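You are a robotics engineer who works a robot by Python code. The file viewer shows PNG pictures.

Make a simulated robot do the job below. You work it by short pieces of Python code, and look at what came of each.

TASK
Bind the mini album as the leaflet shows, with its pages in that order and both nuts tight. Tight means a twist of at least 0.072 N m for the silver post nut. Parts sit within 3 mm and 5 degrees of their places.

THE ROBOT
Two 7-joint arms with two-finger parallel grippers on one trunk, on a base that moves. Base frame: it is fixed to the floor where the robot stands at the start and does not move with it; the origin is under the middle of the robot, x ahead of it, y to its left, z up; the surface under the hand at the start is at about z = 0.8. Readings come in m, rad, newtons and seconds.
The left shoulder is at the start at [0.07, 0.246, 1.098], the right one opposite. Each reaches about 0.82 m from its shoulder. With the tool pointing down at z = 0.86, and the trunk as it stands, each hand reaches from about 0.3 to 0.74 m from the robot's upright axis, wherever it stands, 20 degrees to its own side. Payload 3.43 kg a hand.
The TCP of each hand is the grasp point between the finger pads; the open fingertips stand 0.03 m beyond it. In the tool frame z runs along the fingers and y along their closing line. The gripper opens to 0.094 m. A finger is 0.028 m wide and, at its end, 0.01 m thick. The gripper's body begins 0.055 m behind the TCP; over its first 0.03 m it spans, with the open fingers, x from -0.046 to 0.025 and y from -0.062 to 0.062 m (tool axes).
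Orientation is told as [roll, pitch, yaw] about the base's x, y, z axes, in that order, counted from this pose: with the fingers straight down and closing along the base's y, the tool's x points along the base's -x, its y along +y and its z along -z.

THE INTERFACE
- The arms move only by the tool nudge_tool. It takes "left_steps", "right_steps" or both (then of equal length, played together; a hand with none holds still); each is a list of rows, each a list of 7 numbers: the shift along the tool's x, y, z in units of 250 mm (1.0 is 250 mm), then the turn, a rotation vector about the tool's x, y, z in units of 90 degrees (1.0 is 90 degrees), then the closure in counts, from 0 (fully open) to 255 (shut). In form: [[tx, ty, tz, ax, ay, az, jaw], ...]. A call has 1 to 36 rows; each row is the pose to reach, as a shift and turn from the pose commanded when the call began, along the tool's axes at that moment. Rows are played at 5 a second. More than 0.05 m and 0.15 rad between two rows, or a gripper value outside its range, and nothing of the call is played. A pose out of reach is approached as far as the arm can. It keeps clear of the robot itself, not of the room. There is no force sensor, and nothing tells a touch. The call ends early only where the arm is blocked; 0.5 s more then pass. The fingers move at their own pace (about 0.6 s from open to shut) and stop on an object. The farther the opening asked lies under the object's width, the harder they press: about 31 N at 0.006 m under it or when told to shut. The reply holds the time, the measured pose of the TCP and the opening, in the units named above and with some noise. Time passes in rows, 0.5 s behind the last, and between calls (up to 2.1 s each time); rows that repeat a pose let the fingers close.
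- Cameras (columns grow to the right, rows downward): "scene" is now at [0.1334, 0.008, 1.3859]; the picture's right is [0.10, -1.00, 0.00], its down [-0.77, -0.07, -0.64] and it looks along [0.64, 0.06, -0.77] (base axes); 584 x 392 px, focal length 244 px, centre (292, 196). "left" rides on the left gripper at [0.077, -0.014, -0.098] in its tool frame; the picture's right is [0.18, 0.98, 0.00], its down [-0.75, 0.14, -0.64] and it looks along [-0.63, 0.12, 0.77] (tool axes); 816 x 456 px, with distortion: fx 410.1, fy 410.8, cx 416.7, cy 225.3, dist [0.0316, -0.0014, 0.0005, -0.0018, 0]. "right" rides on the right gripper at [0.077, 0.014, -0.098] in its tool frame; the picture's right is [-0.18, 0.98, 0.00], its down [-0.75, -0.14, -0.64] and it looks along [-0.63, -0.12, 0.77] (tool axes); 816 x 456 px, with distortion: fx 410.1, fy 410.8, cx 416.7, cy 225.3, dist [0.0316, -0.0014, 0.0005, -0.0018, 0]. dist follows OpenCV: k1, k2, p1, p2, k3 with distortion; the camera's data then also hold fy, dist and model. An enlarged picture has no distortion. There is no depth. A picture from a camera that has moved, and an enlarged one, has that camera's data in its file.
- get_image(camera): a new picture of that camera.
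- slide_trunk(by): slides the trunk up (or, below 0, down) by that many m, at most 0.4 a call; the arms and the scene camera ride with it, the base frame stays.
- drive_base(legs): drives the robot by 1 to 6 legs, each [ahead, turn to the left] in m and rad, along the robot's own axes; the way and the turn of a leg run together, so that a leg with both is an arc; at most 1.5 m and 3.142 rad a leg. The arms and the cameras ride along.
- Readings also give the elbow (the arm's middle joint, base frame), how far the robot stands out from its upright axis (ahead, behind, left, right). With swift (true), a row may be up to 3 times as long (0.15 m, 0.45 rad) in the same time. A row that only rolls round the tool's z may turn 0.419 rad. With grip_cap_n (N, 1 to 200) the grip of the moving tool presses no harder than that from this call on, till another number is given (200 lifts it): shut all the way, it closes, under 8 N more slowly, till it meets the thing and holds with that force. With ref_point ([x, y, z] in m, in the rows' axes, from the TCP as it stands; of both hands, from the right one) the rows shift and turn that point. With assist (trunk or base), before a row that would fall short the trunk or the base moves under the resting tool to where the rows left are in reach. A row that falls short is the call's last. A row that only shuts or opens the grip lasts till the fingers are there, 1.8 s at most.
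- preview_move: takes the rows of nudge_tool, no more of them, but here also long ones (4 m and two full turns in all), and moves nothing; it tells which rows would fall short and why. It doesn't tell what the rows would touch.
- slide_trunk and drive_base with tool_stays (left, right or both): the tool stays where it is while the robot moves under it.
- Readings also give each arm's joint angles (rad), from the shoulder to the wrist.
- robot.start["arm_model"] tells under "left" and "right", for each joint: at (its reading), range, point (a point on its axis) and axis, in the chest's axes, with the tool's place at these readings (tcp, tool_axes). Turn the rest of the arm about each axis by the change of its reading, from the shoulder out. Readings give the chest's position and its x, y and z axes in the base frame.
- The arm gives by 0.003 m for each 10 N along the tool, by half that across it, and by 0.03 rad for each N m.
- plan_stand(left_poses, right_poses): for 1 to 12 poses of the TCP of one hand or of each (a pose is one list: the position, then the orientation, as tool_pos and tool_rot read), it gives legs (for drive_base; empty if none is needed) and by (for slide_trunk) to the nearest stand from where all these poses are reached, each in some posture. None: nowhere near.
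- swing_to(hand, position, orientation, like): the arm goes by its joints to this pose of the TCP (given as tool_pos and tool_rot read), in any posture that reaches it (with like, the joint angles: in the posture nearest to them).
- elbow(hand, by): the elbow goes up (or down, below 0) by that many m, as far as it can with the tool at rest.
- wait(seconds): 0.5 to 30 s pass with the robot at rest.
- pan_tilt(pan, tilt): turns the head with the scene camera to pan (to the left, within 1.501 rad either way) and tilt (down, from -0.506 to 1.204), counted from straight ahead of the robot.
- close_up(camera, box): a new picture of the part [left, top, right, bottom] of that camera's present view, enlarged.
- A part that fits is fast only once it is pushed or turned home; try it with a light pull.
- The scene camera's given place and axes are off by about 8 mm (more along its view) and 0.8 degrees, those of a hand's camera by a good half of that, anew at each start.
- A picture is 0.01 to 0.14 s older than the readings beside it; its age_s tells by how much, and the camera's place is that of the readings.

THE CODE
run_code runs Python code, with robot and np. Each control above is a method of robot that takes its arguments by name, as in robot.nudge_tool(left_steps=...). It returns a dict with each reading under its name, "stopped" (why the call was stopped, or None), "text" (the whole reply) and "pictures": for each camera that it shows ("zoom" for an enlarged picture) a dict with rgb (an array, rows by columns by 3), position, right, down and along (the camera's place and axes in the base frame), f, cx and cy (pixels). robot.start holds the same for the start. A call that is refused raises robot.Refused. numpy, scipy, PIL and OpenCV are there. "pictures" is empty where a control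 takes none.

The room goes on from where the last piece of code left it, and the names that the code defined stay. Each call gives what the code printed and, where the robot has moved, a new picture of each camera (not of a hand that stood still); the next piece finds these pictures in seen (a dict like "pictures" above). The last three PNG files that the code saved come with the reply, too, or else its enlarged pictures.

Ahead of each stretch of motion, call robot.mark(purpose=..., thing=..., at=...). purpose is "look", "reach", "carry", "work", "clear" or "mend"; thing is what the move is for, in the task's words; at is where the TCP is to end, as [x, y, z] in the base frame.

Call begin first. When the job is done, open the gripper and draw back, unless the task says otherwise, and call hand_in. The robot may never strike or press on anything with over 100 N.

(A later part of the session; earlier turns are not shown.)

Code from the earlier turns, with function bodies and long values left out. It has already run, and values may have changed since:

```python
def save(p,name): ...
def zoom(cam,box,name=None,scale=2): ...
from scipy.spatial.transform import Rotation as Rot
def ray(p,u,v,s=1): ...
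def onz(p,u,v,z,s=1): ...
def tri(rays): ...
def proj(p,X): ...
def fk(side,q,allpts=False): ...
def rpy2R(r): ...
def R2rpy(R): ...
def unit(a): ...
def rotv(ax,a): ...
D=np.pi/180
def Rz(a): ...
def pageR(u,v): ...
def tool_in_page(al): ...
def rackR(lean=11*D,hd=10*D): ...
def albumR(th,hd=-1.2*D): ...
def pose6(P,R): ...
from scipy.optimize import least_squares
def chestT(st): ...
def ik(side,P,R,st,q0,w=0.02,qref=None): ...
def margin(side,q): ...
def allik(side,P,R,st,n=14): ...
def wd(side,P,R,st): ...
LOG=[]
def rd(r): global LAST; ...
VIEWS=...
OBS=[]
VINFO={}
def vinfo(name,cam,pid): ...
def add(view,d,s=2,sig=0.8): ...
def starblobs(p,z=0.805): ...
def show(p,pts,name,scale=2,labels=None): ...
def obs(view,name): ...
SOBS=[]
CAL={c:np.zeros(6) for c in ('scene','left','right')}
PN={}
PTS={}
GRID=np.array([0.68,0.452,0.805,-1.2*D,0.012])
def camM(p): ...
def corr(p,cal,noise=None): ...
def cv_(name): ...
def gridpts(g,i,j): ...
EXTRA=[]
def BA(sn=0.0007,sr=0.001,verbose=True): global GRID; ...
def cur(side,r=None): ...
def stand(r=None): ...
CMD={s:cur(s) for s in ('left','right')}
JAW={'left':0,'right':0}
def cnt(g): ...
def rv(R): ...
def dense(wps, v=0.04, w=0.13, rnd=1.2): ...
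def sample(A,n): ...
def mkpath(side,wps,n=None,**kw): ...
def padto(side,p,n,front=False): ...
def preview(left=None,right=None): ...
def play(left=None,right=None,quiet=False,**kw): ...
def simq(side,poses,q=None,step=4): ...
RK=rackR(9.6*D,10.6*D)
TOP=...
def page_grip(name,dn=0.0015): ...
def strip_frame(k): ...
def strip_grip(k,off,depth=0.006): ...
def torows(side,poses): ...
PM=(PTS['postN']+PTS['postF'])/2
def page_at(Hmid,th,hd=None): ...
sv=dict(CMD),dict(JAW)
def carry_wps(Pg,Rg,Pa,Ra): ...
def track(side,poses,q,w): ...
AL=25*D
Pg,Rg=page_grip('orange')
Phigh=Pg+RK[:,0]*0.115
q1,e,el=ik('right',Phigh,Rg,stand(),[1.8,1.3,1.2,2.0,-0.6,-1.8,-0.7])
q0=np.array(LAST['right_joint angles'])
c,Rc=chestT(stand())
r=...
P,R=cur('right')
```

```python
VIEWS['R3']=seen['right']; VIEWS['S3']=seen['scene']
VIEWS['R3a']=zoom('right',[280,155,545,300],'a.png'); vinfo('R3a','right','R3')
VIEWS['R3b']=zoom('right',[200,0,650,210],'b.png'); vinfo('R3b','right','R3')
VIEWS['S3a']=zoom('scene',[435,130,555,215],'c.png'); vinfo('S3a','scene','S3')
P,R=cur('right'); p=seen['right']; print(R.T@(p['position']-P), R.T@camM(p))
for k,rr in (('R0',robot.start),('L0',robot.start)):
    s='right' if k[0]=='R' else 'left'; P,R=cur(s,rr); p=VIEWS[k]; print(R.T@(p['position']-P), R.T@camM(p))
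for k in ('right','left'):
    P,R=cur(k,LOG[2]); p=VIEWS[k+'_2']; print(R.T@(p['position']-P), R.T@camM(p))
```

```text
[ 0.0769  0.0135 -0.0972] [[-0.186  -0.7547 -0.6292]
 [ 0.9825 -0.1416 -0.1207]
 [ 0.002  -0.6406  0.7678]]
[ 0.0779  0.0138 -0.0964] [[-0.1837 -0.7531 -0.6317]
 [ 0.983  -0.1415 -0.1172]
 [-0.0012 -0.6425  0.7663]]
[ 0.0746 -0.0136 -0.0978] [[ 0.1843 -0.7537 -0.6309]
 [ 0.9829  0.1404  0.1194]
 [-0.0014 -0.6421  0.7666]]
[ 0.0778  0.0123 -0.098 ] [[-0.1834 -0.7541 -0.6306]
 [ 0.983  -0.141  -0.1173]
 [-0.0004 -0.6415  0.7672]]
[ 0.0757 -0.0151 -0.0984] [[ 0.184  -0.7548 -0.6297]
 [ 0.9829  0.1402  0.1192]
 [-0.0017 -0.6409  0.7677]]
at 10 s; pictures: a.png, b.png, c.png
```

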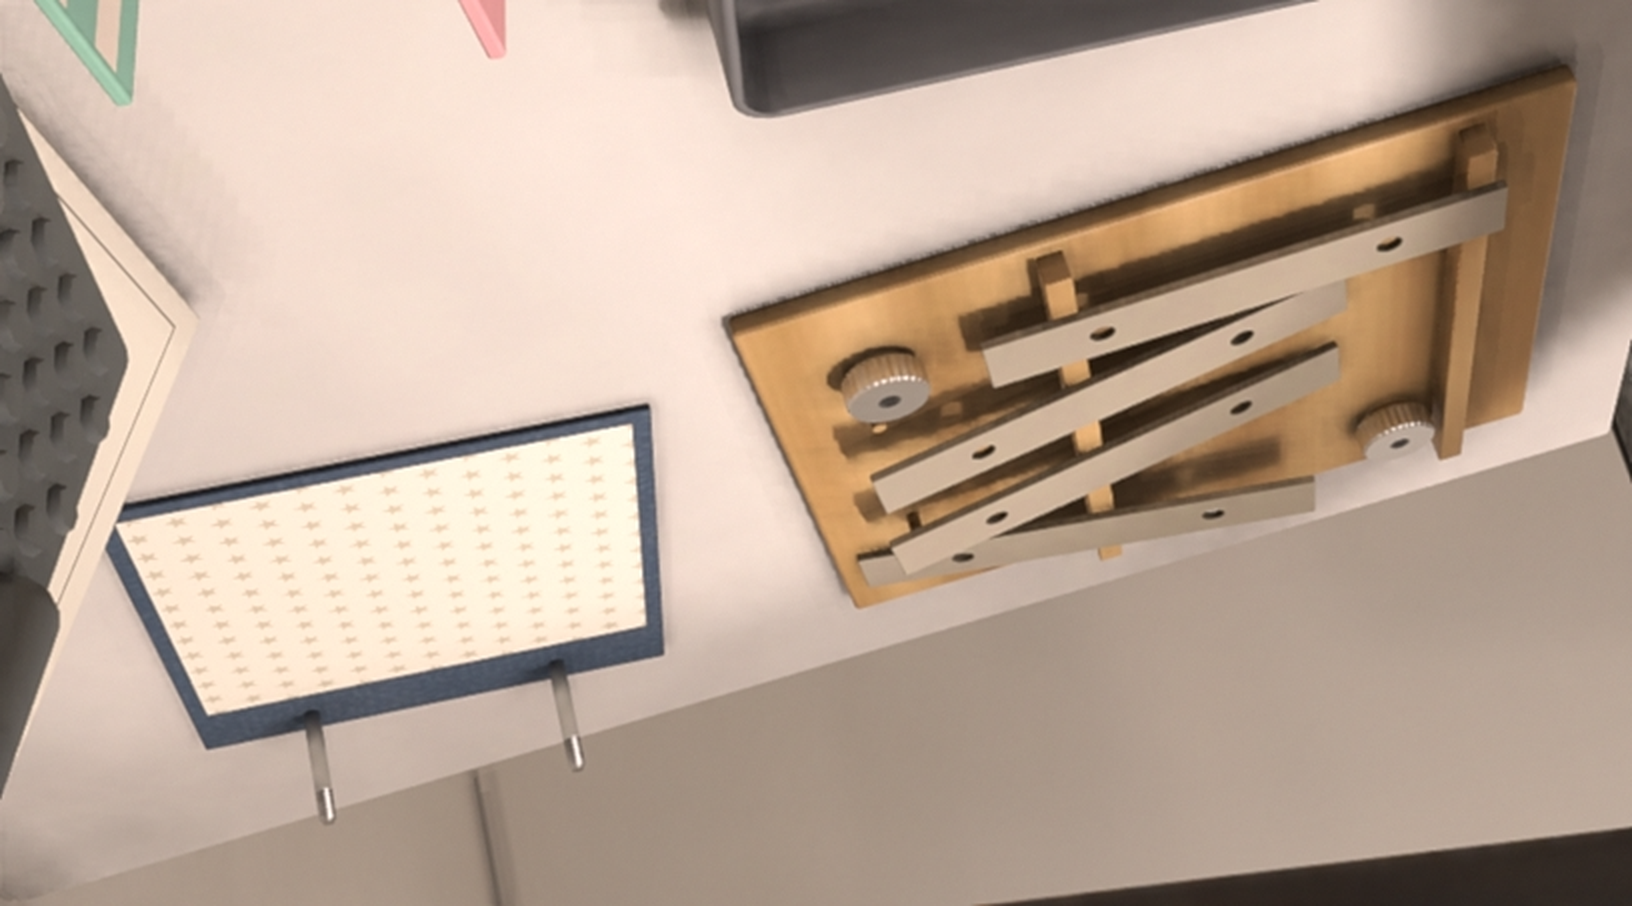

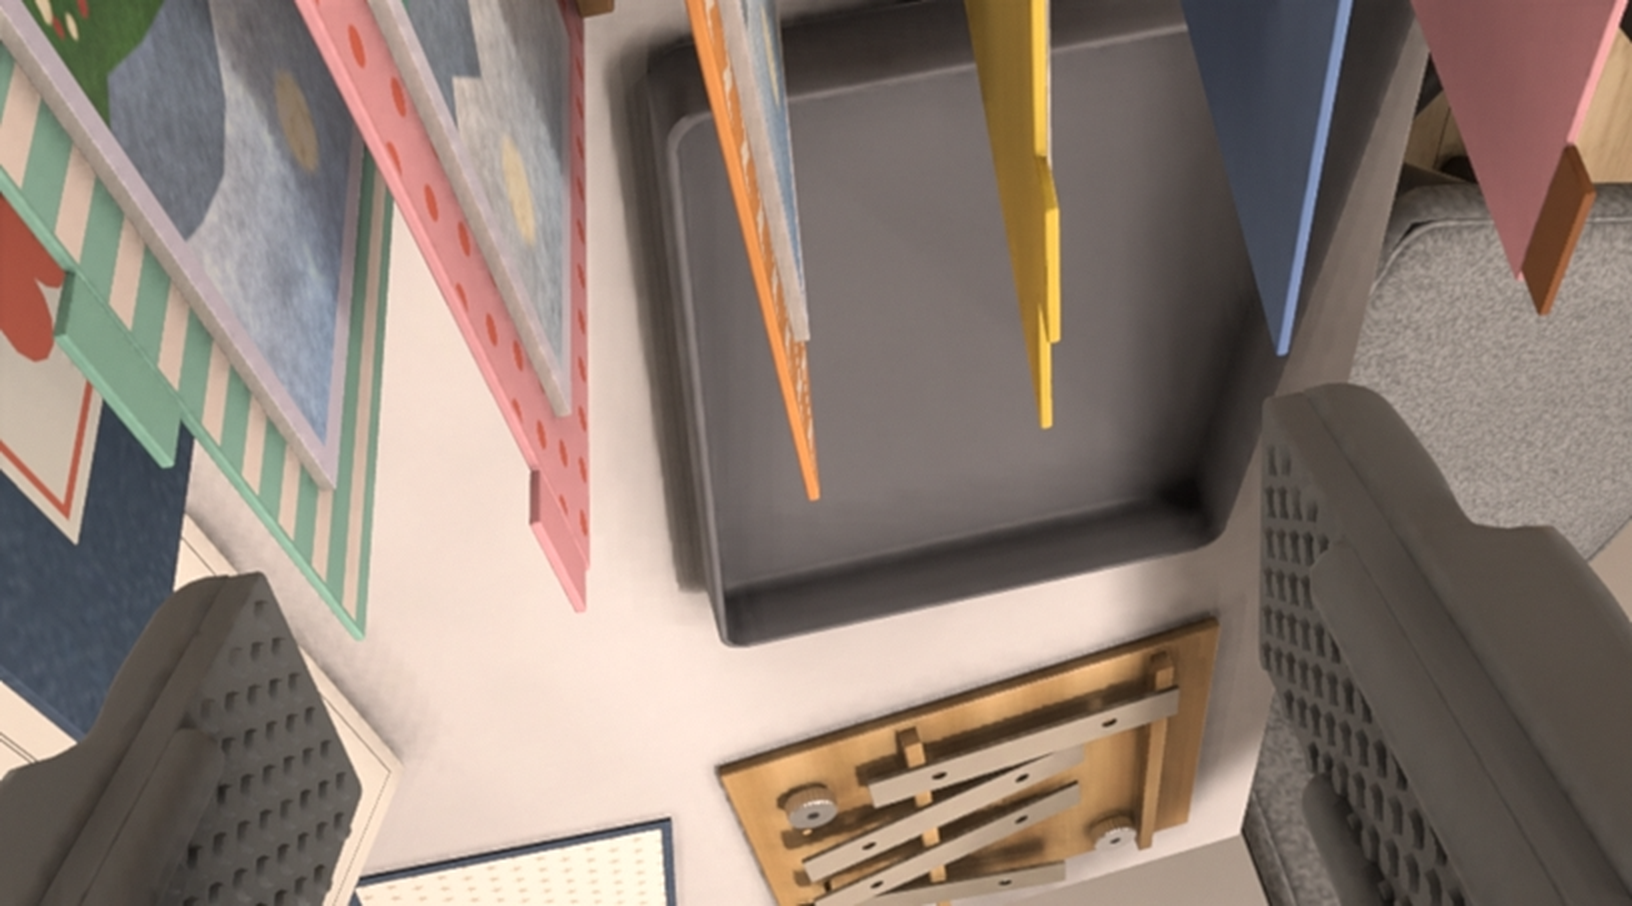

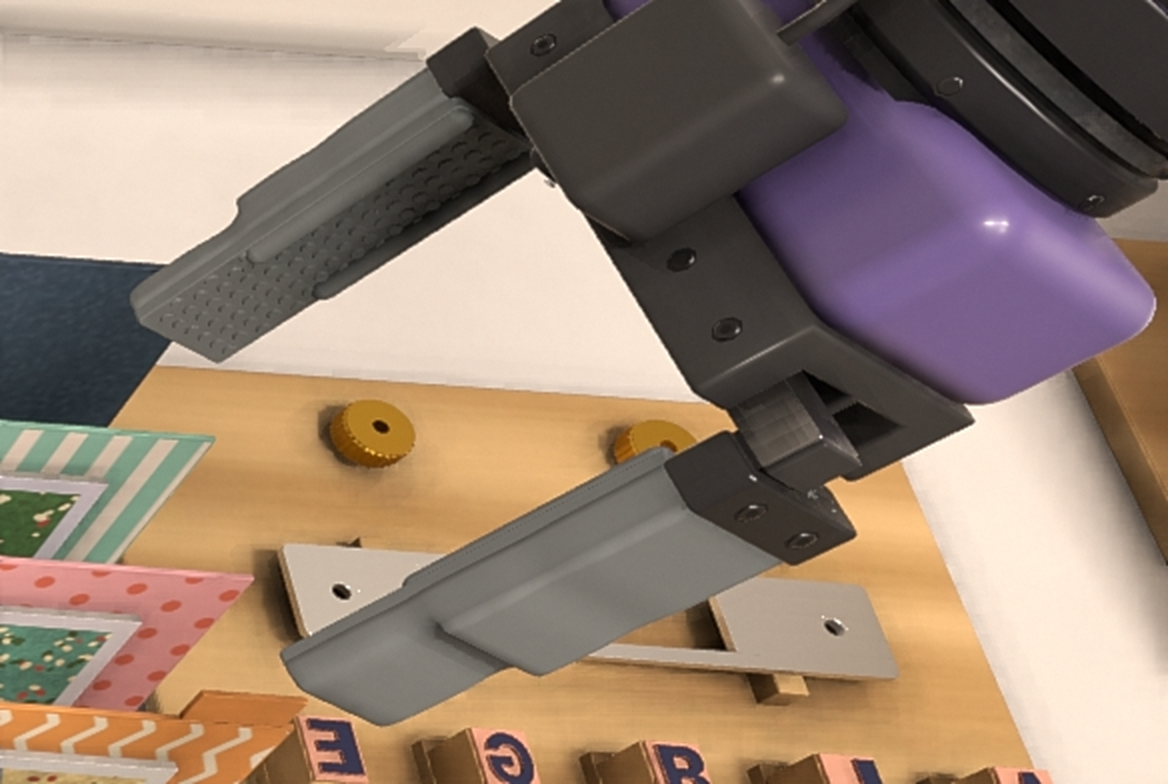

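```python
add('R3a',{'bc_nr':(650,409),'bc_nl':(664,654),'bc_fl':(207,748),'pa_nr':(632,424),'pa_nl':(646,627),'pa_fl':(208,715),'pa_fr':(116,523),'postN':(578,768),'postF':(328,821),
 's1_f':(1101,333),'s1_n':(1389,244),'s2_f':(983,451),'s2_n':(1241,337),'s3_f':(996,517),'s3_n':(1241,407),'s4_f':(963,557),'s4_n':(1213,514),'nut1':(889,401),'nut2':(1400,442),'bo_fr':(729,335),'bo_fl':(859,608),
 's1_fr':(983,349),'s1_fl':(995,388),'s1_nr':(1506,187),'s1_nl':(1505,227),'s2_fr':(873,482),'s2_fl':(886,514),'s3_fr':(891,547),'s3_fl':(906,575),'s3_nr':(1338,348),'s3_nl':(1337,378),'s4_nl':(1314,510)})
add('R3b',{'orange_tl':(814,499),'yellow_tl':(1047,428),'blue_tl':(1283,355),'green_tl':(359,638),'ytab_l':(1054,341),'ytab_r':(1052,208),'oph_tl':(808,339),'pph_tl':(570,413),'pink_tl':(585,570)},sig=1.2)
VIEWS['L2f']=zoom('left',[200,80,640,325],'a.png'); 
# tool-frame versions of the hand cameras (mean of the given mountings)
def mount(side,items):
    ps=[];Ms=[]
    for p,rr in items:
        P,R=cur(side,rr); ps.append(R.T@(p['position']-P)); Ms.append(R.T@camM(p))
    return np.mean(ps,0),Rot.from_matrix(Ms).mean().as_matrix()
Mn={'right':np.array([[-0.184,0.983,0],[-0.754,-0.141,-0.6415],[-0.6305,-0.118,0.7672]]).T,'left':np.array([[0.184,0.983,0],[-0.754,0.141,-0.6415],[-0.6305,0.118,0.7672]]).T}
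Pn={'right':np.array([0.077,0.014,-0.098]),'left':np.array([0.077,-0.014,-0.098])}
def intool(side,p,cal=None):
    q=dict(p); q['position']=Pn[side]; q['right'],q['down'],q['along']=Mn[side].T
    return corr(q,CAL[side] if cal is None else cal)
BA()
pt=intool('right',VIEWS['R3b'])
for uv,y in (((262,573),-.047),((361,795),-.047),((1263,403),.047),((1262,665),.047)):
    o,d=ray(pt,*uv,2); print(o+d*(0.03-o[2])/d[2], o+d*(y-o[1])/d[1])
for k in ('orange_tl','orange_tr','yellow_tl','yellow_tr','blue_tl','blue_tr','pink_tl','green_tl','cover_tl','postN','postF','s1_f','s1_n','nut1','nut2','bc_nl'): print(k,PTS.get(k))
```

```text
scene [ 0.2656  3.5409  0.6733 10.6112  6.2797 -6.2816] +- [1.3 1.6 2.2 0.8 1.4 1.8]
left [-3.0243 -1.9673  3.9879  2.188   3.0617 10.6614] +- [1.5 1.8 1.8 1.2 1.7 1.8]
right [ 2.6826  3.5748 -3.4032  6.8609 -2.5637 -0.2582] +- [0.9 1.9 1.5 1.5 2.1 1.7]
L0 [-0.35 -0.25 -0.03  0.34  0.67 -1.01]
L2 [ 0.33  0.13 -0.12  0.05 -0.47  0.78]
R0 [ 0.15  0.07  0.38 -0.42 -0.02  0.51]
R3 [-0.11  0.03 -0.16 -0.48  0.5  -0.31]
S0 [-0.08 -0.12 -0.12 -0.11 -0.23  0.03]
S1 [-0.14  0.15  0.05  0.24  0.38  0.13]
S2 [ 0.19 -0.    0.   -0.2  -0.33 -0.14]
grid [ 0.6793  0.45    0.8047 -0.0301  0.012 ] [1.3611 1.5254 2.1629 2.0439 0.0308]
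L2a 0.37 [] | L2a* 0.08  | R3a 0.56 [] | R3b 0.54 [] | S1a 0.61 [] | S1a* 0.09  | S2a 0.41 [] | S2a* 0.11  | S2b 0.45 [] | S2c 0.33 [] | S2d 0.35 [] | zL1 0.82 [] | zL1* 0.12  | zL2 0.36 [] | zR1 0.83 [('bph_tr', np.float64(2.2))] | zS1 0.49 [] | zS1* 0.11  | zS2 0.45 [] | zS3 0.38 [] | zS4 0.52 [] | 
[ 0.0117 -0.0491  0.03  ] [ 0.0138 -0.047   0.0257]
[-0.0169 -0.0496  0.03  ] [-0.0133 -0.047   0.0248]
[0.0114 0.0492 0.03  ] [0.0158 0.047  0.021 ]
[-0.0179  0.0495  0.03  ] [-0.0107  0.047   0.0198]
orange_tl [ 0.6547 -0.1352  0.9813]
orange_tr None
yellow_tl [ 0.6123 -0.1431  0.9815]
yellow_tr [ 0.6404 -0.2926  0.9815]
blue_tl [ 0.5698 -0.1511  0.9815]
blue_tr [ 0.5975 -0.3003  0.9815]
pink_tl [ 0.697  -0.1274  0.9812]
green_tl [ 0.7397 -0.1194  0.9811]
cover_tl [ 0.7835 -0.107   0.9954]
postN [0.7119 0.4649 0.8443]
postF [0.7958 0.4623 0.8443]
s1_f [0.5408 0.277  0.8224]
s1_n [0.4585 0.2598 0.8226]
nut1 [0.6023 0.2926 0.8217]
nut2 [0.4252 0.3975 0.8217]
bc_nl [0.6745 0.4798 0.8039]
at 10 s; pictures: a.png
```

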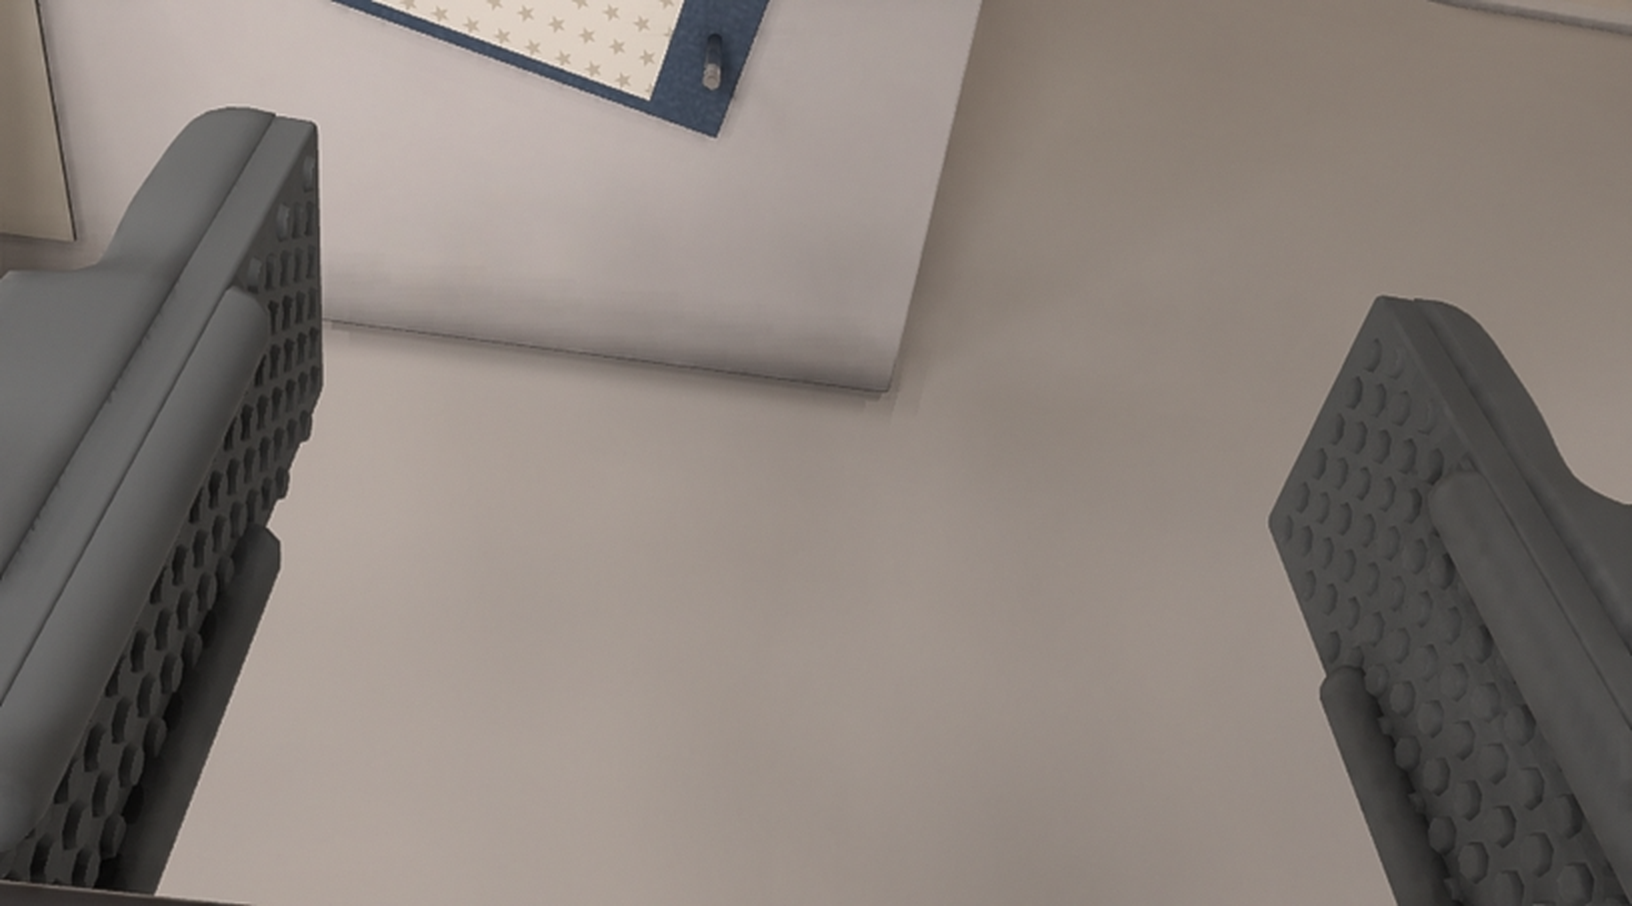

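```python
VIEWS['S3b']=zoom('scene',[30,0,150,80],'a.png'); vinfo('S3b','scene','S3')
pt=intool('left',VIEWS['L2f'])
for uv,y in (((317,121),-.048),((323,392),-.048),((1378,296),.048),((1268,523),.048)):
    o,d=ray(pt,*uv,2); print(o+d*(0.03-o[2])/d[2], o+d*(y-o[1])/d[1])
for side,v in (('left','S3b'),('right','S3a')):
    P,R=cur(side); X=[P+R@[x,y,0.029] for y in (-.048,.048) for x in (.014,-.014)]
    print(side,proj(cv_(v),np.array(X))*2)
```

```text
[ 0.0129 -0.0466  0.03  ] [ 0.01   -0.048   0.0357]
[-0.0156 -0.0467  0.03  ] [-0.0196 -0.048   0.0355]
[0.0124 0.0507 0.03  ] [0.0149 0.048  0.025 ]
[-0.0155  0.0507  0.03  ] [-0.0118  0.048   0.025 ]
left [[ 935.3784  578.9678]
 [1004.4212  475.143 ]
 [ 368.5934  538.4733]
 [ 455.2328  436.9327]]
right [[215.2617 365.6136]
 [133.5782 323.1811]
 [364.2455 695.0533]
 [275.2693 653.5578]]
at 10 s; pictures: a.png
```

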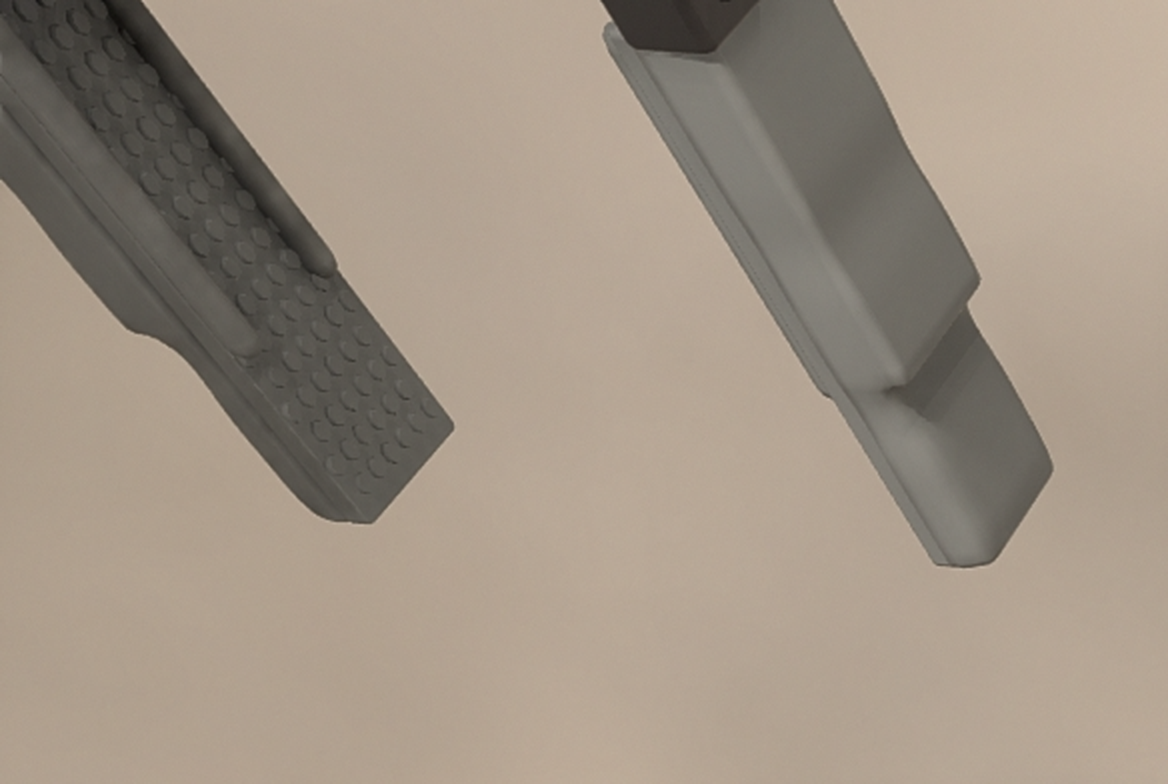

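```python
FING=np.array([0.014,0.0485,0.028])
POSE3={s:cur(s) for s in ('left','right')}
def fingres(P,cal,pn):
    w,y,z=P['FING']; r=[(w-0.014)/0.0004,(y-0.0485)/0.001,(z-0.029)/0.002]
    for side,v,uvs in (('right','R3b',[(262,573),(361,795),(1263,403),(1262,665)]),('left','L2f',[(317,121),(323,392),(1378,296),(1268,523)])):
        X=np.array([[w,-y,z],[-w,-y,z],[w,y,z],[-w,y,z]])
        r+=list(((proj(intool(side,VIEWS[v],cal[side]),X)-np.array(uvs)/2)/1.5).ravel())
    for side,v,d in (('left','S3b',{(1,-1):(934,565),(1,1):(372,524),(-1,1):(456,427)}),('right','S3a',{(1,-1):(219,363),(-1,-1):(131,314),(-1,1):(280,655)})):
        Pp,R=POSE3[side]; X=np.array([Pp+R@[a*w,b*y,z] for a,b in d])
        r+=list(((proj(corr(VIEWS[v],cal['scene']),X)-np.array(list(d.values()))/2)/3.5).ravel())
    return np.array(r)
import inspect
src_names_extra=['FING']; PTS['FING']=FING.copy()
def BA(sn=0.0007,sr=0.0012,verbose=True):
    global GRID
    cntv={}
    for o in OBS: cntv.setdefault(o[1],set()).add(VINFO[o[0]][1])
    names=sorted(k for k,v in cntv.items() if len(v)>=2)
    O=[o for o in OBS if o[1] in names]; pids=sorted({VINFO[o[0]][1] for o in O}|{VINFO[o[0]][1] for o in SOBS})
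    for k in names:
        if k not in PTS: PTS[k]=tri([ray(cv_(o[0]),o[2],o[3]) for o in O if o[1]==k])[0]
    names=names+src_names_extra
    cams=['scene','left','right']
    x0=np.r_[np.concatenate([CAL[c] for c in cams]),np.concatenate([PN.get(p,np.zeros(6)) for p in pids]),GRID,np.concatenate([PTS[k] for k in names])]
    idx={k:i for i,k in enumerate(names)}; views=sorted({o[0] for o in O}|{o[0] for o in SOBS})
    byv={v:(np.array([idx[o[1]] for o in O if o[0]==v],int),np.array([o[2:] for o in O if o[0]==v]).reshape(-1,3),np.array([o[1:] for o in SOBS if o[0]==v]).reshape(-1,4)) for v in views}
    def unpack(x):
        cal={c:x[6*i:6*i+6] for i,c in enumerate(cams)}; pn={p:x[18+6*i:24+6*i] for i,p in enumerate(pids)}; k=18+6*len(pids)
        return cal,pn,x[k:k+5],x[k+5:].reshape(-1,3)
    def f(x,det=False):
        cal,pn,g,P=unpack(x); r=[];dd={}
        for v in views:
            cam,pid=VINFO[v]; p=corr(VIEWS[v],cal[cam],pn[pid]); ii,uv,so=byv[v]
            if len(ii): e=(proj(p,P[ii])-uv[:,:2]); r.append((e/uv[:,2:]).ravel()); dd[v]=(ii,e)
            if len(so): e=(proj(p,gridpts(g,so[:,0],so[:,1]))-so[:,2:]); r.append(e.ravel()/0.6); dd[v+'*']=(None,e)
        for c in cams:
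            s=1 if c=='scene' else 0.55
            r.append(cal[c]/np.array([.005,.005,.008,.008,.008,.008])/s)
        for p in pids: r.append(pn[p]/np.array([sn]*3+[sr]*3))
        r.append([(g[4]-0.012)/0.00002])
        for ex in EXTRA: r.append(np.atleast_1d(ex({k:P[i] for k,i in idx.items()},cal,pn)))
        return dd if det else np.concatenate(r)
    s=least_squares(f,x0,loss='soft_l1',f_scale=2.0,x_scale=0.001,max_nfev=15)
    cal,pn,g,P=unpack(s.x); CAL.update(cal); PN.update(pn); GRID=g.copy()
    for k in names: PTS[k]=P[idx[k]].copy()
    cov=np.linalg.inv(s.jac.T@s.jac); sd=np.sqrt(np.diag(cov))
    if verbose:
        for i,c in enumerate(cams): print(c,np.round(CAL[c]*1000,1),'+-',np.round(sd[6*i:6*i+6]*1000,1))
        print({p:list(np.round(PN[p]*1000,1).tolist()) for p in pids})
        k=18+6*len(pids); print('grid',g,sd[k:k+5]*1000)
        for v,(ii,e) in f(s.x,True).items():
            n=np.linalg.norm(e,axis=1); print(v,round(np.sqrt((n**2).mean()),2),[(names[ii[k]],round(float(n[k]),1)) for k in np.where(n>2)[0]] if ii is not None else '',end=' | ')
        print()
EXTRA.append(fingres); BA()
print(PTS['FING'],np.round(fingres(PTS,CAL,PN),1))
for k in ('orange_tl','yellow_tl','yellow_tr','blue_tl','blue_tr','pink_tl','green_tl','cover_tl','blue_bl','orange_bl','postN','postF','s1_f','s1_n','nut1','nut2','bc_nl','bo_fr'): print(k,PTS.get(k))
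```

```text
scene [ 1.1  4.8  1.6 10.8  5.2 -7.4] +- [0.8 0.8 1.3 0.9 1.  1.1]
left [-4.8 -3.   3.8  2.6  4.2 10. ] +- [0.3 0.8 1.1 1.2 1.4 1.2]
right [ 2.   1.4 -2.4  6.1 -1.3 -1.6] +- [0.3 0.9 1.1 1.5 1.6 1.4]
{'L0': [-0.6, 0.2, -0.4, 0.4, 0.7, -1.1], 'L2': [-0.1, 0.5, -0.5, 0.5, 0.1, 0.9], 'R0': [0.7, -0.1, 0.9, -0.7, -0.4, 0.5], 'R3': [-0.4, 0.0, 0.4, -0.5, 1.2, -0.2], 'S0': [-0.0, -0.5, -0.2, 0.0, -0.3, -0.5], 'S1': [0.2, -0.1, 0.1, -0.2, 0.3, -0.3], 'S2': [0.3, -0.1, -0.2, -0.5, -0.3, -0.4]}
grid [ 0.6779  0.4489  0.8042 -0.029   0.012 ] [0.6983 0.5873 1.3261 1.1656 0.0136]
L2a 0.39 [] | L2a* 0.09  | R3a 0.59 [] | R3b 0.52 [] | S1a 0.61 [] | S1a* 0.09  | S2a 0.42 [] | S2a* 0.1  | S2b 0.47 [] | S2c 0.31 [] | S2d 0.34 [] | zL1 0.79 [] | zL1* 0.12  | zL2 0.38 [] | zR1 0.8 [('bph_tr', 2.1)] | zS1 0.48 [] | zS1* 0.12  | zS2 0.45 [] | zS3 0.38 [] | zS4 0.53 [] | 
[0.014  0.0482 0.0291] [-0.  -0.3  0.  -0.3  0.4  0.8  0.2  0.2 -0.1 -0.9 -1.6 -0.3  0.6 -0.3  0.   0.4 -0.7 -0.3  0.5 -0.1  0.5 -1.   0.5 -0.6 -0.1 -0.2 -0.2  0.7  0.7 -0.3 -0.7]
orange_tl [ 0.6542 -0.1356  0.98  ]
yellow_tl [ 0.6119 -0.1436  0.9802]
yellow_tr [ 0.6401 -0.2929  0.9802]
blue_tl [ 0.5695 -0.1516  0.9802]
blue_tr [ 0.5973 -0.3007  0.9802]
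pink_tl [ 0.6965 -0.1278  0.98  ]
green_tl [ 0.7391 -0.1198  0.9799]
cover_tl [ 0.7827 -0.1072  0.9943]
blue_bl [ 0.5414 -0.1577  0.816 ]
orange_bl [ 0.6271 -0.1422  0.814 ]
postN [0.7104 0.4638 0.8438]
postF [0.7942 0.4613 0.8438]
s1_f [0.5397 0.2759 0.8218]
s1_n [0.4577 0.2588 0.8219]
nut1 [0.6012 0.2916 0.8211]
nut2 [0.4242 0.3962 0.8211]
bc_nl [0.673  0.4787 0.8035]
bo_fr [0.6435 0.2588 0.8078]
at 10 s; pictures: none, as the robot has not moved
```

```python
RK=rackR(9.8*D,10.6*D)
for k in ('orange','yellow','blue','pink','green'): TOP[k]=PTS[k+'_tl']-RK[:,1]*0.076; TOP[k][2]=0.9801
TOP['cover']=PTS['cover_tl']-RK[:,1]*0.080
Pg,Rg=page_grip('orange'); Ps,Rs=strip_grip('s1',0)
CMD['left']=cur('left')
pL=mkpath('left',[(Ps+[0.05,0.03,0.15],Rs,cnt(0.04)),(Ps+[0,0,0.04],Rs,cnt(0.038),0.8)])
JAW['right']=cnt(0.026)
pR=mkpath('right',[(Pg+RK[:,0]*0.06,Rg,cnt(0.026),0.2),(Pg,Rg,cnt(0.026),0.35)],n=len(pL))
print(len(pL),Pg,Ps)
r=preview(left=pL,right=pR)
if 'every row' in r['text']:
    robot.mark(purpose='reach',thing='orange page and first spacer strip',at=[float(x) for x in Pg])
    play(left=pL,right=pR)
```

```text
15 [ 0.6711 -0.2383  0.9754] [0.4987 0.2674 0.8459]
preview 15 rows: every row is in reach
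left t 13.9 pos [0.4991 0.2652 0.8857] err mm [ 0.4 -2.2 -0.2] rot mrad [1.1 4.4 3.5] gap 0.0385 q [ 2.03  0.84  0.52  2.42 -1.62 -1.05  1.85] el [0.4198, 0.5073, 1.2922]
right t 13.9 pos [ 0.6706 -0.2378  0.9746] err mm [-0.5  0.5 -0.8] rot mrad [-1.8  2.3  1.5] gap 0.0258 q [ 1.89  1.5   1.    1.99 -0.71 -1.56 -0.72] el [0.4443, -0.4875, 1.2251]
at 14 s; pictures: scene, right, left
```

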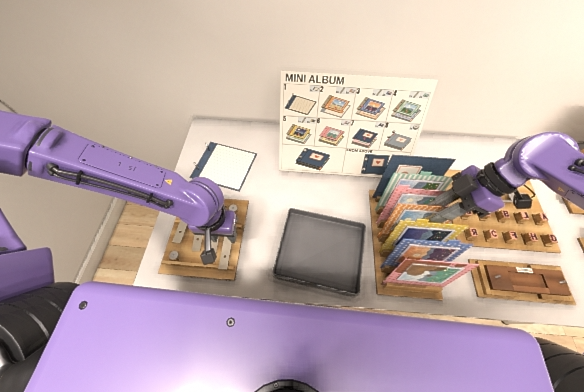

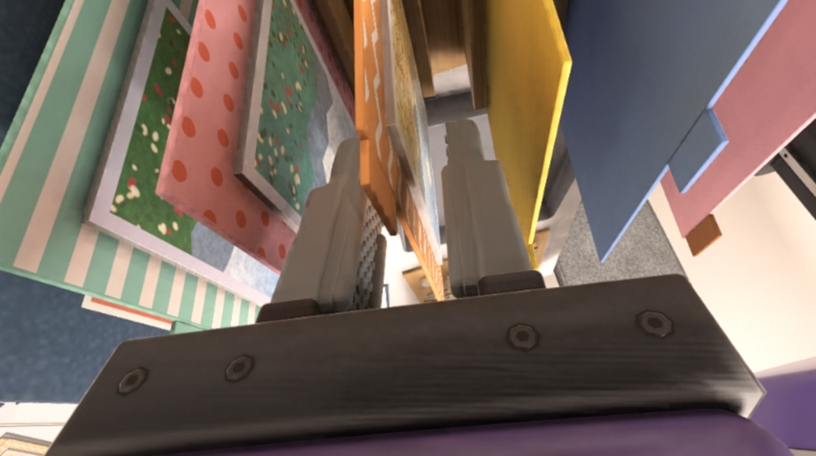

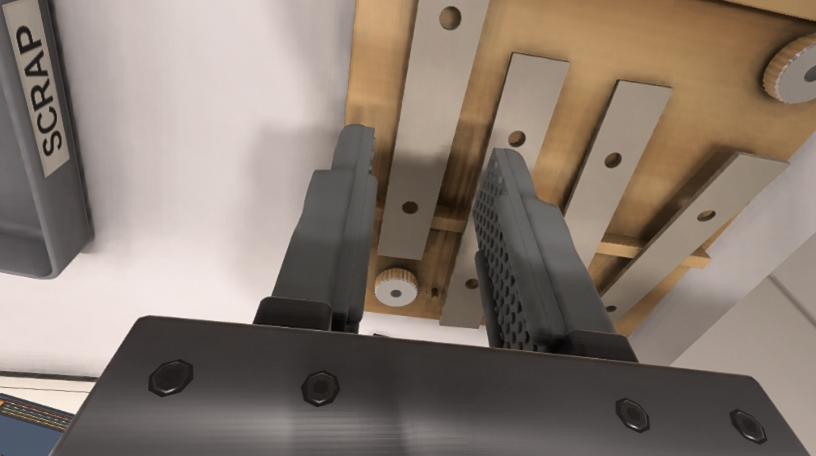

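```python
def snap(cam,box,name,pid):
    VIEWS[name]=zoom(cam,box); vinfo(name,cam,pid); return VIEWS[name]
def overlay(name,pts,fn,scale=2):
    p=cv_(name); ks=list(pts); uv=proj(p,np.array([pts[k] for k in ks])); show(VIEWS[name],uv,fn,scale,ks); return {k:np.round(u*scale,1).tolist() for k,u in zip(ks,uv)}
snap('left',[330,0,816,330],'L4a','L4'); snap('right',[200,30,640,310],'R4a','R4')
print(overlay('L4a',{k:PTS[k] for k in PTS if k[:2] in('s1','s2','s3','s4','nu')},'a.png'))
c=np.array(TOP['orange'])
print(overlay('R4a',{'tr':c-RK[:,1]*.076,'tl':c+RK[:,1]*.076,'ph_tr':c+RK@[-.017,-.055,.0037],'ph_tl':c+RK@[-.017,.055,.0037],'ytr':PTS['yellow_tr'],'br':c+RK@[-.168,-.076,0],'bl':c+RK@[-.168,.076,0]},'b.png'))
```

```text
{'nut1': [431.0, 799.2], 'nut2': [1569.6, 199.1], 's1_f': [470.4, 559.6], 's1_fl': [501.9, 706.6], 's1_fr': [378.8, 690.6], 's1_n': [584.4, 38.0], 's1_nl': [759.7, -277.9], 's1_nr': [547.5, -324.1], 's2_f': [642.7, 772.4], 's2_fl': [659.0, 898.3], 's2_fr': [551.5, 887.2], 's2_n': [767.3, 370.2], 's2_nl': [912.4, 163.5], 's2_nr': [756.4, 136.2], 's3_f': [866.8, 809.8], 's3_fl': [867.4, 928.8], 's3_fr': [764.7, 918.3], 's3_n': [1033.2, 431.1], 's3_nl': [1190.7, 238.1], 's3_nr': [1048.4, 211.6], 's4_f': [1022.8, 842.0], 's4_fl': [993.4, 919.0], 's4_fr': [903.1, 905.0], 's4_n': [1286.2, 585.1], 's4_nl': [1506.3, 444.7], 's4_nr': [1365.7, 416.6]}
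{'tr': [625.0, 311.7], 'tl': [890.1, 899.6], 'ph_tr': [739.4, 301.1], 'ph_tl': [887.7, 756.0], 'ytr': [1300.8, 98.7], 'br': [598.1, -835.9], 'bl': [809.3, 140.2]}
at 14 s; pictures: a.png, b.png
```

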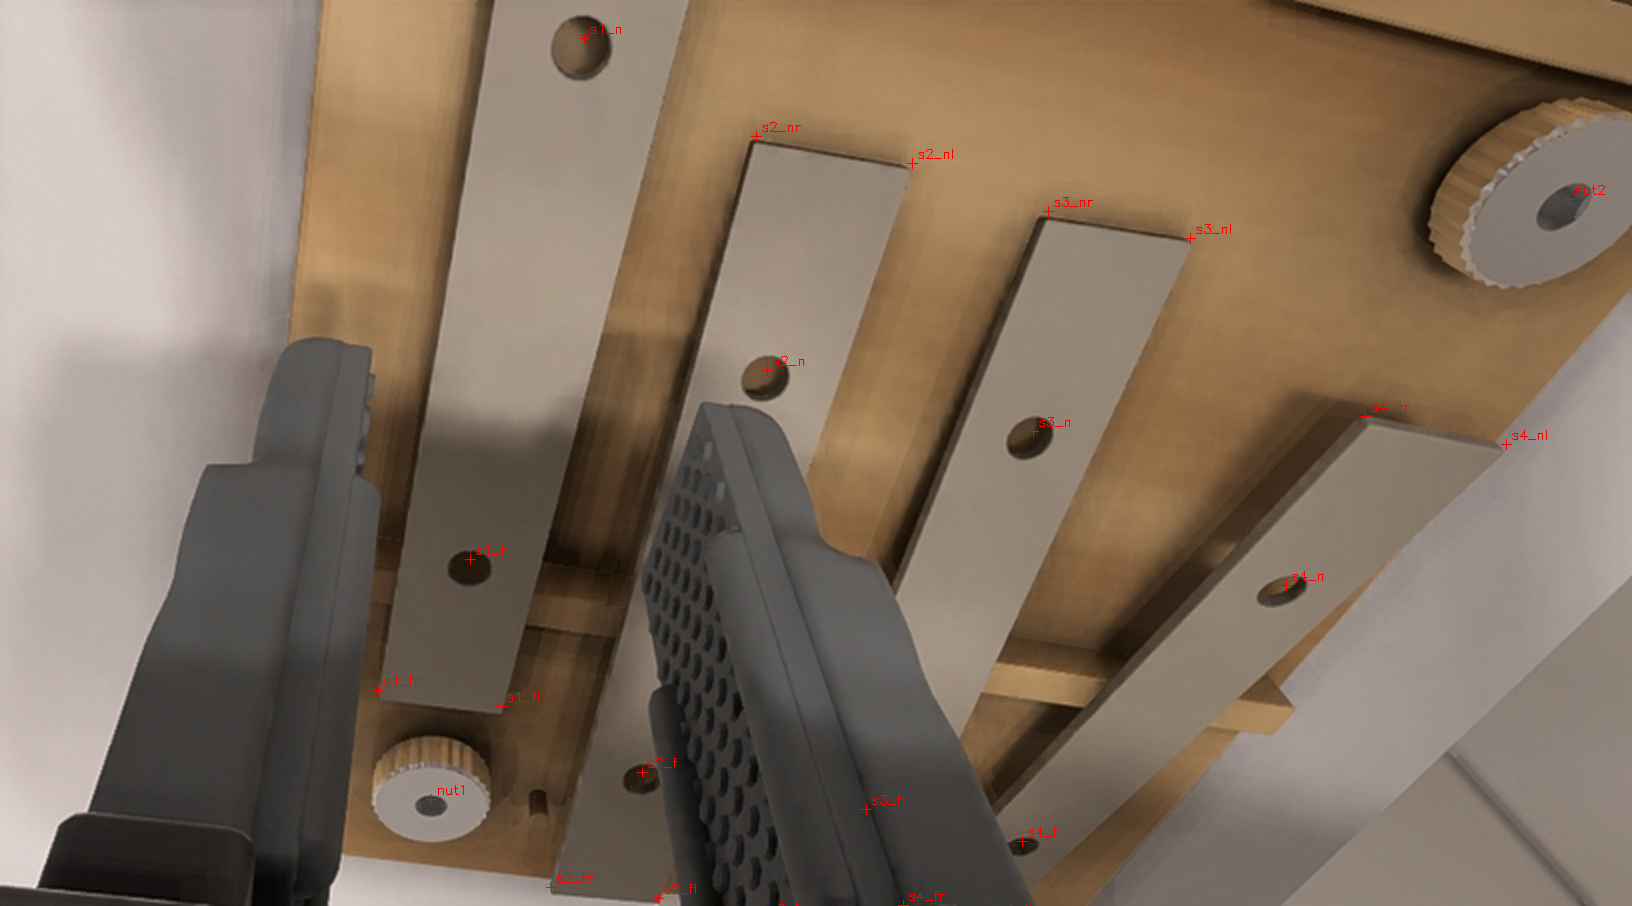

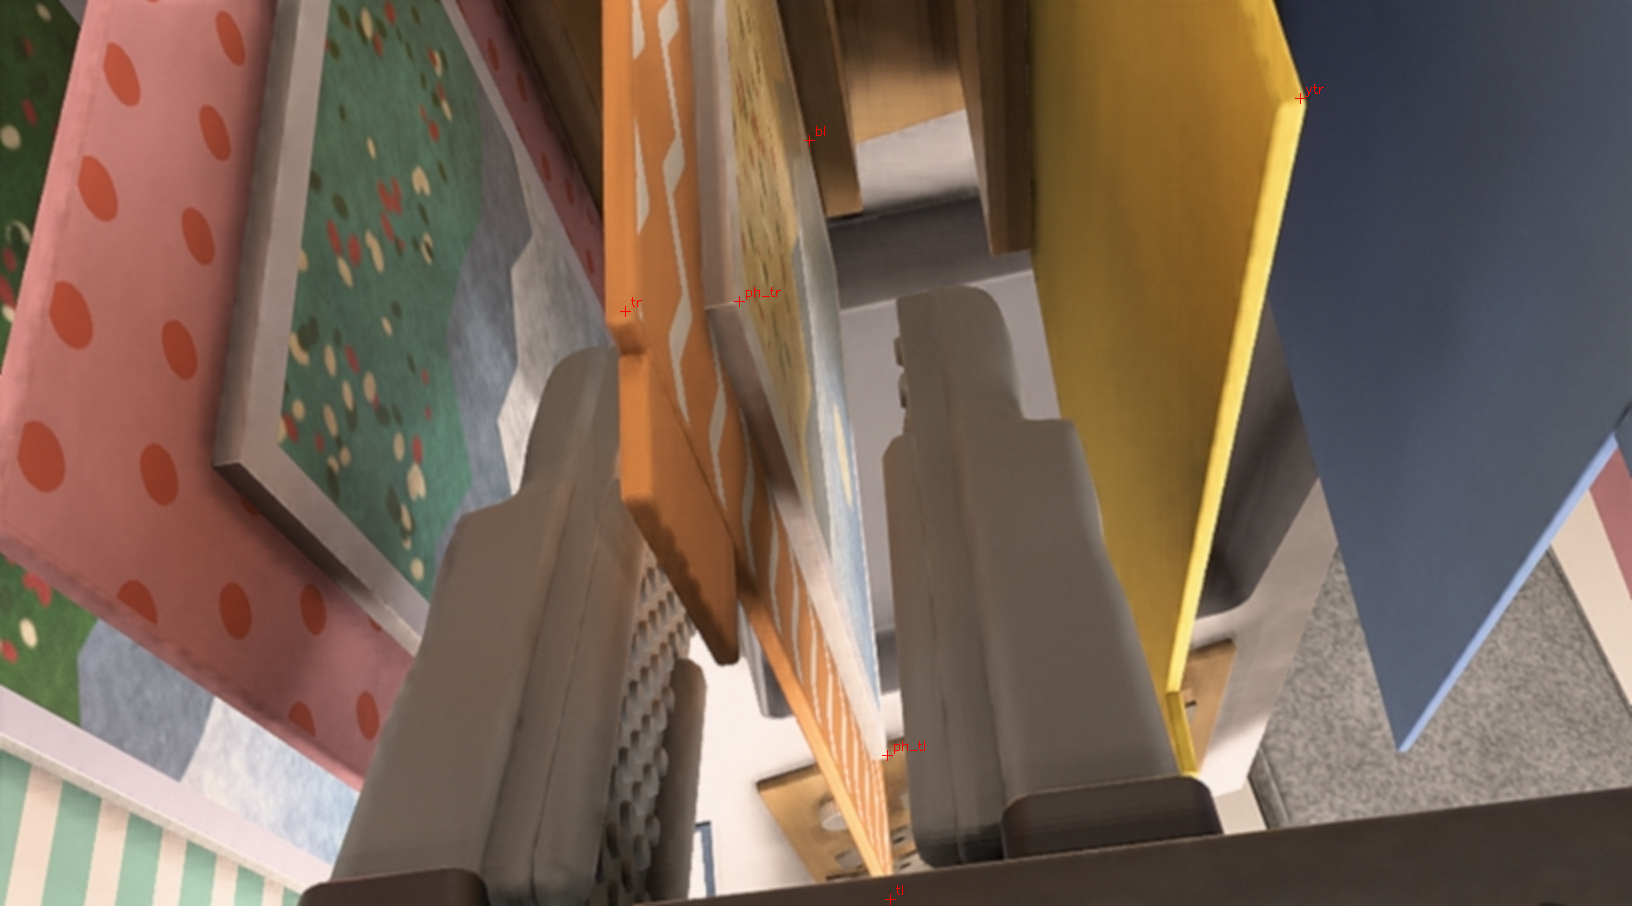

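```python
def campose(side,p):
    U,_,Vt=np.linalg.svd(Mn[side]); R=camM(p)@(U@Vt).T; return np.array(p['position'])-R@Pn[side],R
def both(side,p=None):
    p=p or robot.get_image(camera=side)['pictures'][side]
    Pa,Ra=cur(side); Pb,Rb=campose(side,p); c=CMD[side]
    print(side,'reading-cmd',np.round((Pa-c[0])*1e3,1),np.round(rv(Ra@c[1].T)*1e3,1),'cam-cmd',np.round((Pb-c[0])*1e3,1),np.round(rv(Rb@c[1].T)*1e3,1))
    return (Pa+Pb)/2,Rot.from_matrix([Ra,Rb]).mean().as_matrix()
mL=both('left',VIEWS['L4a']); mR=both('right',VIEWS['R4a'])
add('L4a',{'s1_n':(581,48),'s1_f':(469,568),'s1_fl':(502,713),'s2_n':(765,378),'s2_f':(641,779),'s2_nr':(752,143),'s2_nl':(910,169),'s2_fr':(551,893),'s3_n':(1029,438),'s3_nr':(1043,219),'s3_nl':(1190,242),'s4_n':(1281,591),'s4_f':(1021,846),'s4_nr':(1369,424),'s4_nl':(1501,449),'nut1':(431,806),'nut2':(1565,207)})
BA()
Ps,Rs=strip_grip('s1',0); print(Ps)
CMD['left']=(mL[0],CMD['left'][1])
pL=mkpath('left',[(Ps,Rs,cnt(0.038),0.4)]); pL+= [(Ps,Rs,255)]*3
pR=[(CMD['right'][0],CMD['right'][1],JAW['right'])]*(len(pL)-3)+[(CMD['right'][0],CMD['right'][1],255)]*3
play(left=pL,right=pR)
```

```text
left reading-cmd [ 0.4 -2.2 -0.2] [1.1 4.4 3.5] cam-cmd [ 1.7 -0.9  0.5] [2.2 1.9 3.5]
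right reading-cmd [-0.5  0.5 -0.8] [-1.8  2.3  1.5] cam-cmd [-0.4  1.1  0.5] [0.3 1.1 1.8]
scene [ 1.   4.8  1.8 10.8  5.2 -7.3] +- [0.8 0.8 1.3 0.9 1.  1. ]
left [-4.8 -3.1  4.   2.8  4.1 10.6] +- [0.3 0.8 1.1 1.1 1.3 1.2]
right [ 2.   1.3 -2.2  6.2 -1.5 -1.7] +- [0.3 0.8 1.1 1.4 1.6 1.4]
{'L0': [-0.3, 0.2, -0.4, 0.1, 0.4, -0.7], 'L2': [0.0, 0.4, -0.5, 0.4, -0.2, 1.2], 'L4': [-0.8, -0.1, -0.3, 0.3, 0.8, -0.6], 'R0': [0.8, -0.0, 1.0, -0.7, -0.5, 0.5], 'R3': [-0.3, 0.1, 0.5, -0.5, 1.1, -0.3], 'S0': [0.0, -0.5, -0.2, 0.0, -0.4, -0.5], 'S1': [0.3, -0.0, 0.1, -0.1, 0.3, -0.4], 'S2': [0.3, -0.1, -0.2, -0.5, -0.4, -0.4]}
grid [ 0.6781  0.4489  0.8042 -0.0291  0.012 ] [0.6585 0.5229 1.3002 1.1355 0.0124]
L2a 0.39 [] | L2a* 0.09  | L4a 0.38 [] | R3a 0.63 [] | R3b 0.52 [] | S1a 0.61 [] | S1a* 0.09  | S2a 0.41 [] | S2a* 0.11  | S2b 0.43 [] | S2c 0.31 [] | S2d 0.34 [] | zL1 0.79 [] | zL1* 0.13  | zL2 0.42 [] | zR1 0.8 [('bph_tr', 2.1)] | zS1 0.48 [] | zS1* 0.12  | zS2 0.52 [] | zS3 0.37 [] | zS4 0.53 [] | 
[0.499  0.2674 0.8458]
left t 16.1 pos [0.4983 0.2684 0.845 ] err mm [-0.7  1.  -0.8] rot mrad [3.2 4.3 3. ] gap 0.0225 q [ 1.89  0.79  0.52  2.33 -1.76 -0.98  1.9 ] el [0.4396, 0.5041, 1.269]
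right t 16.1 pos [ 0.6701 -0.2377  0.9753] err mm [-1.   0.6 -0.1] rot mrad [-2.8  2.1  3.5] gap 0.0057 q [ 1.89  1.5   1.    1.99 -0.71 -1.56 -0.72] el [0.4383, -0.4864, 1.2257]
at 16 s; pictures: scene, right, left
```

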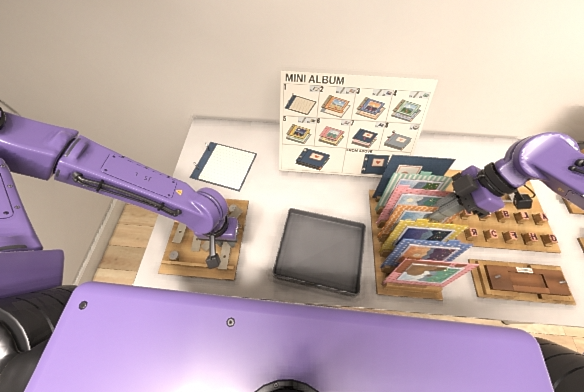

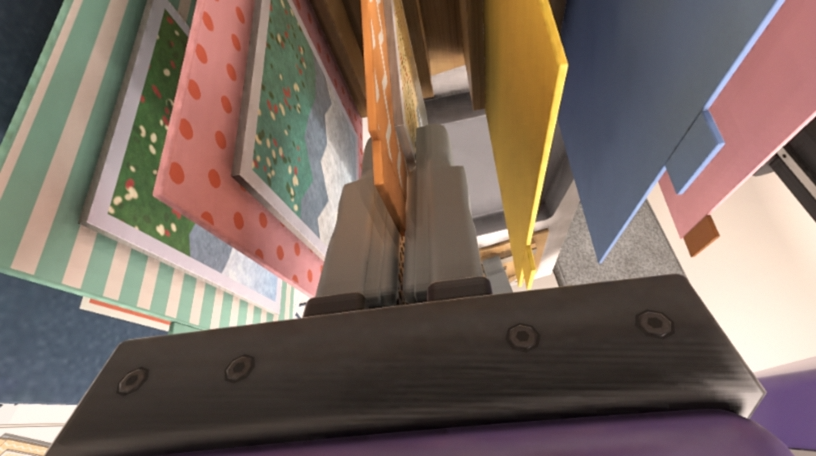

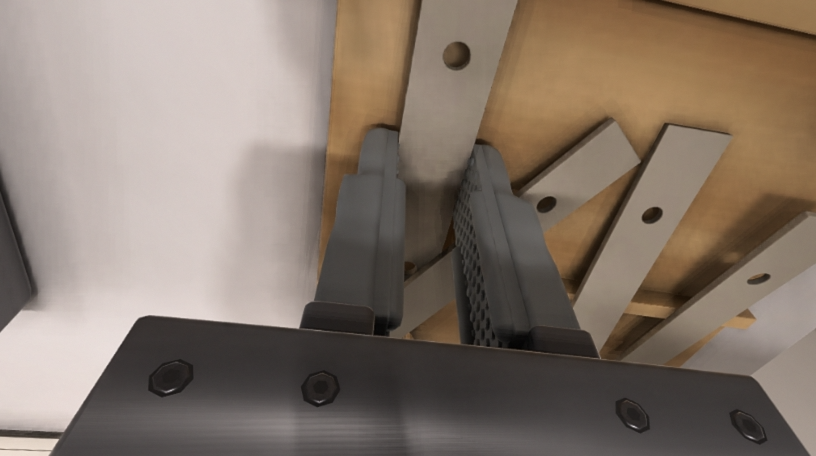

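```python
snap('left',[300,70,816,400],'L5a','L5'); show(VIEWS['L5a'],[],'a.png')
snap('scene',[165,190,262,262],'S5a','S5'); show(VIEWS['S5a'],[],'b.png')
snap('left',[370,220,490,345],'L5b','L5'); show(VIEWS['L5b'],[],'c.png')
```

```text
at 16 s; pictures: a.png, b.png, c.png
```

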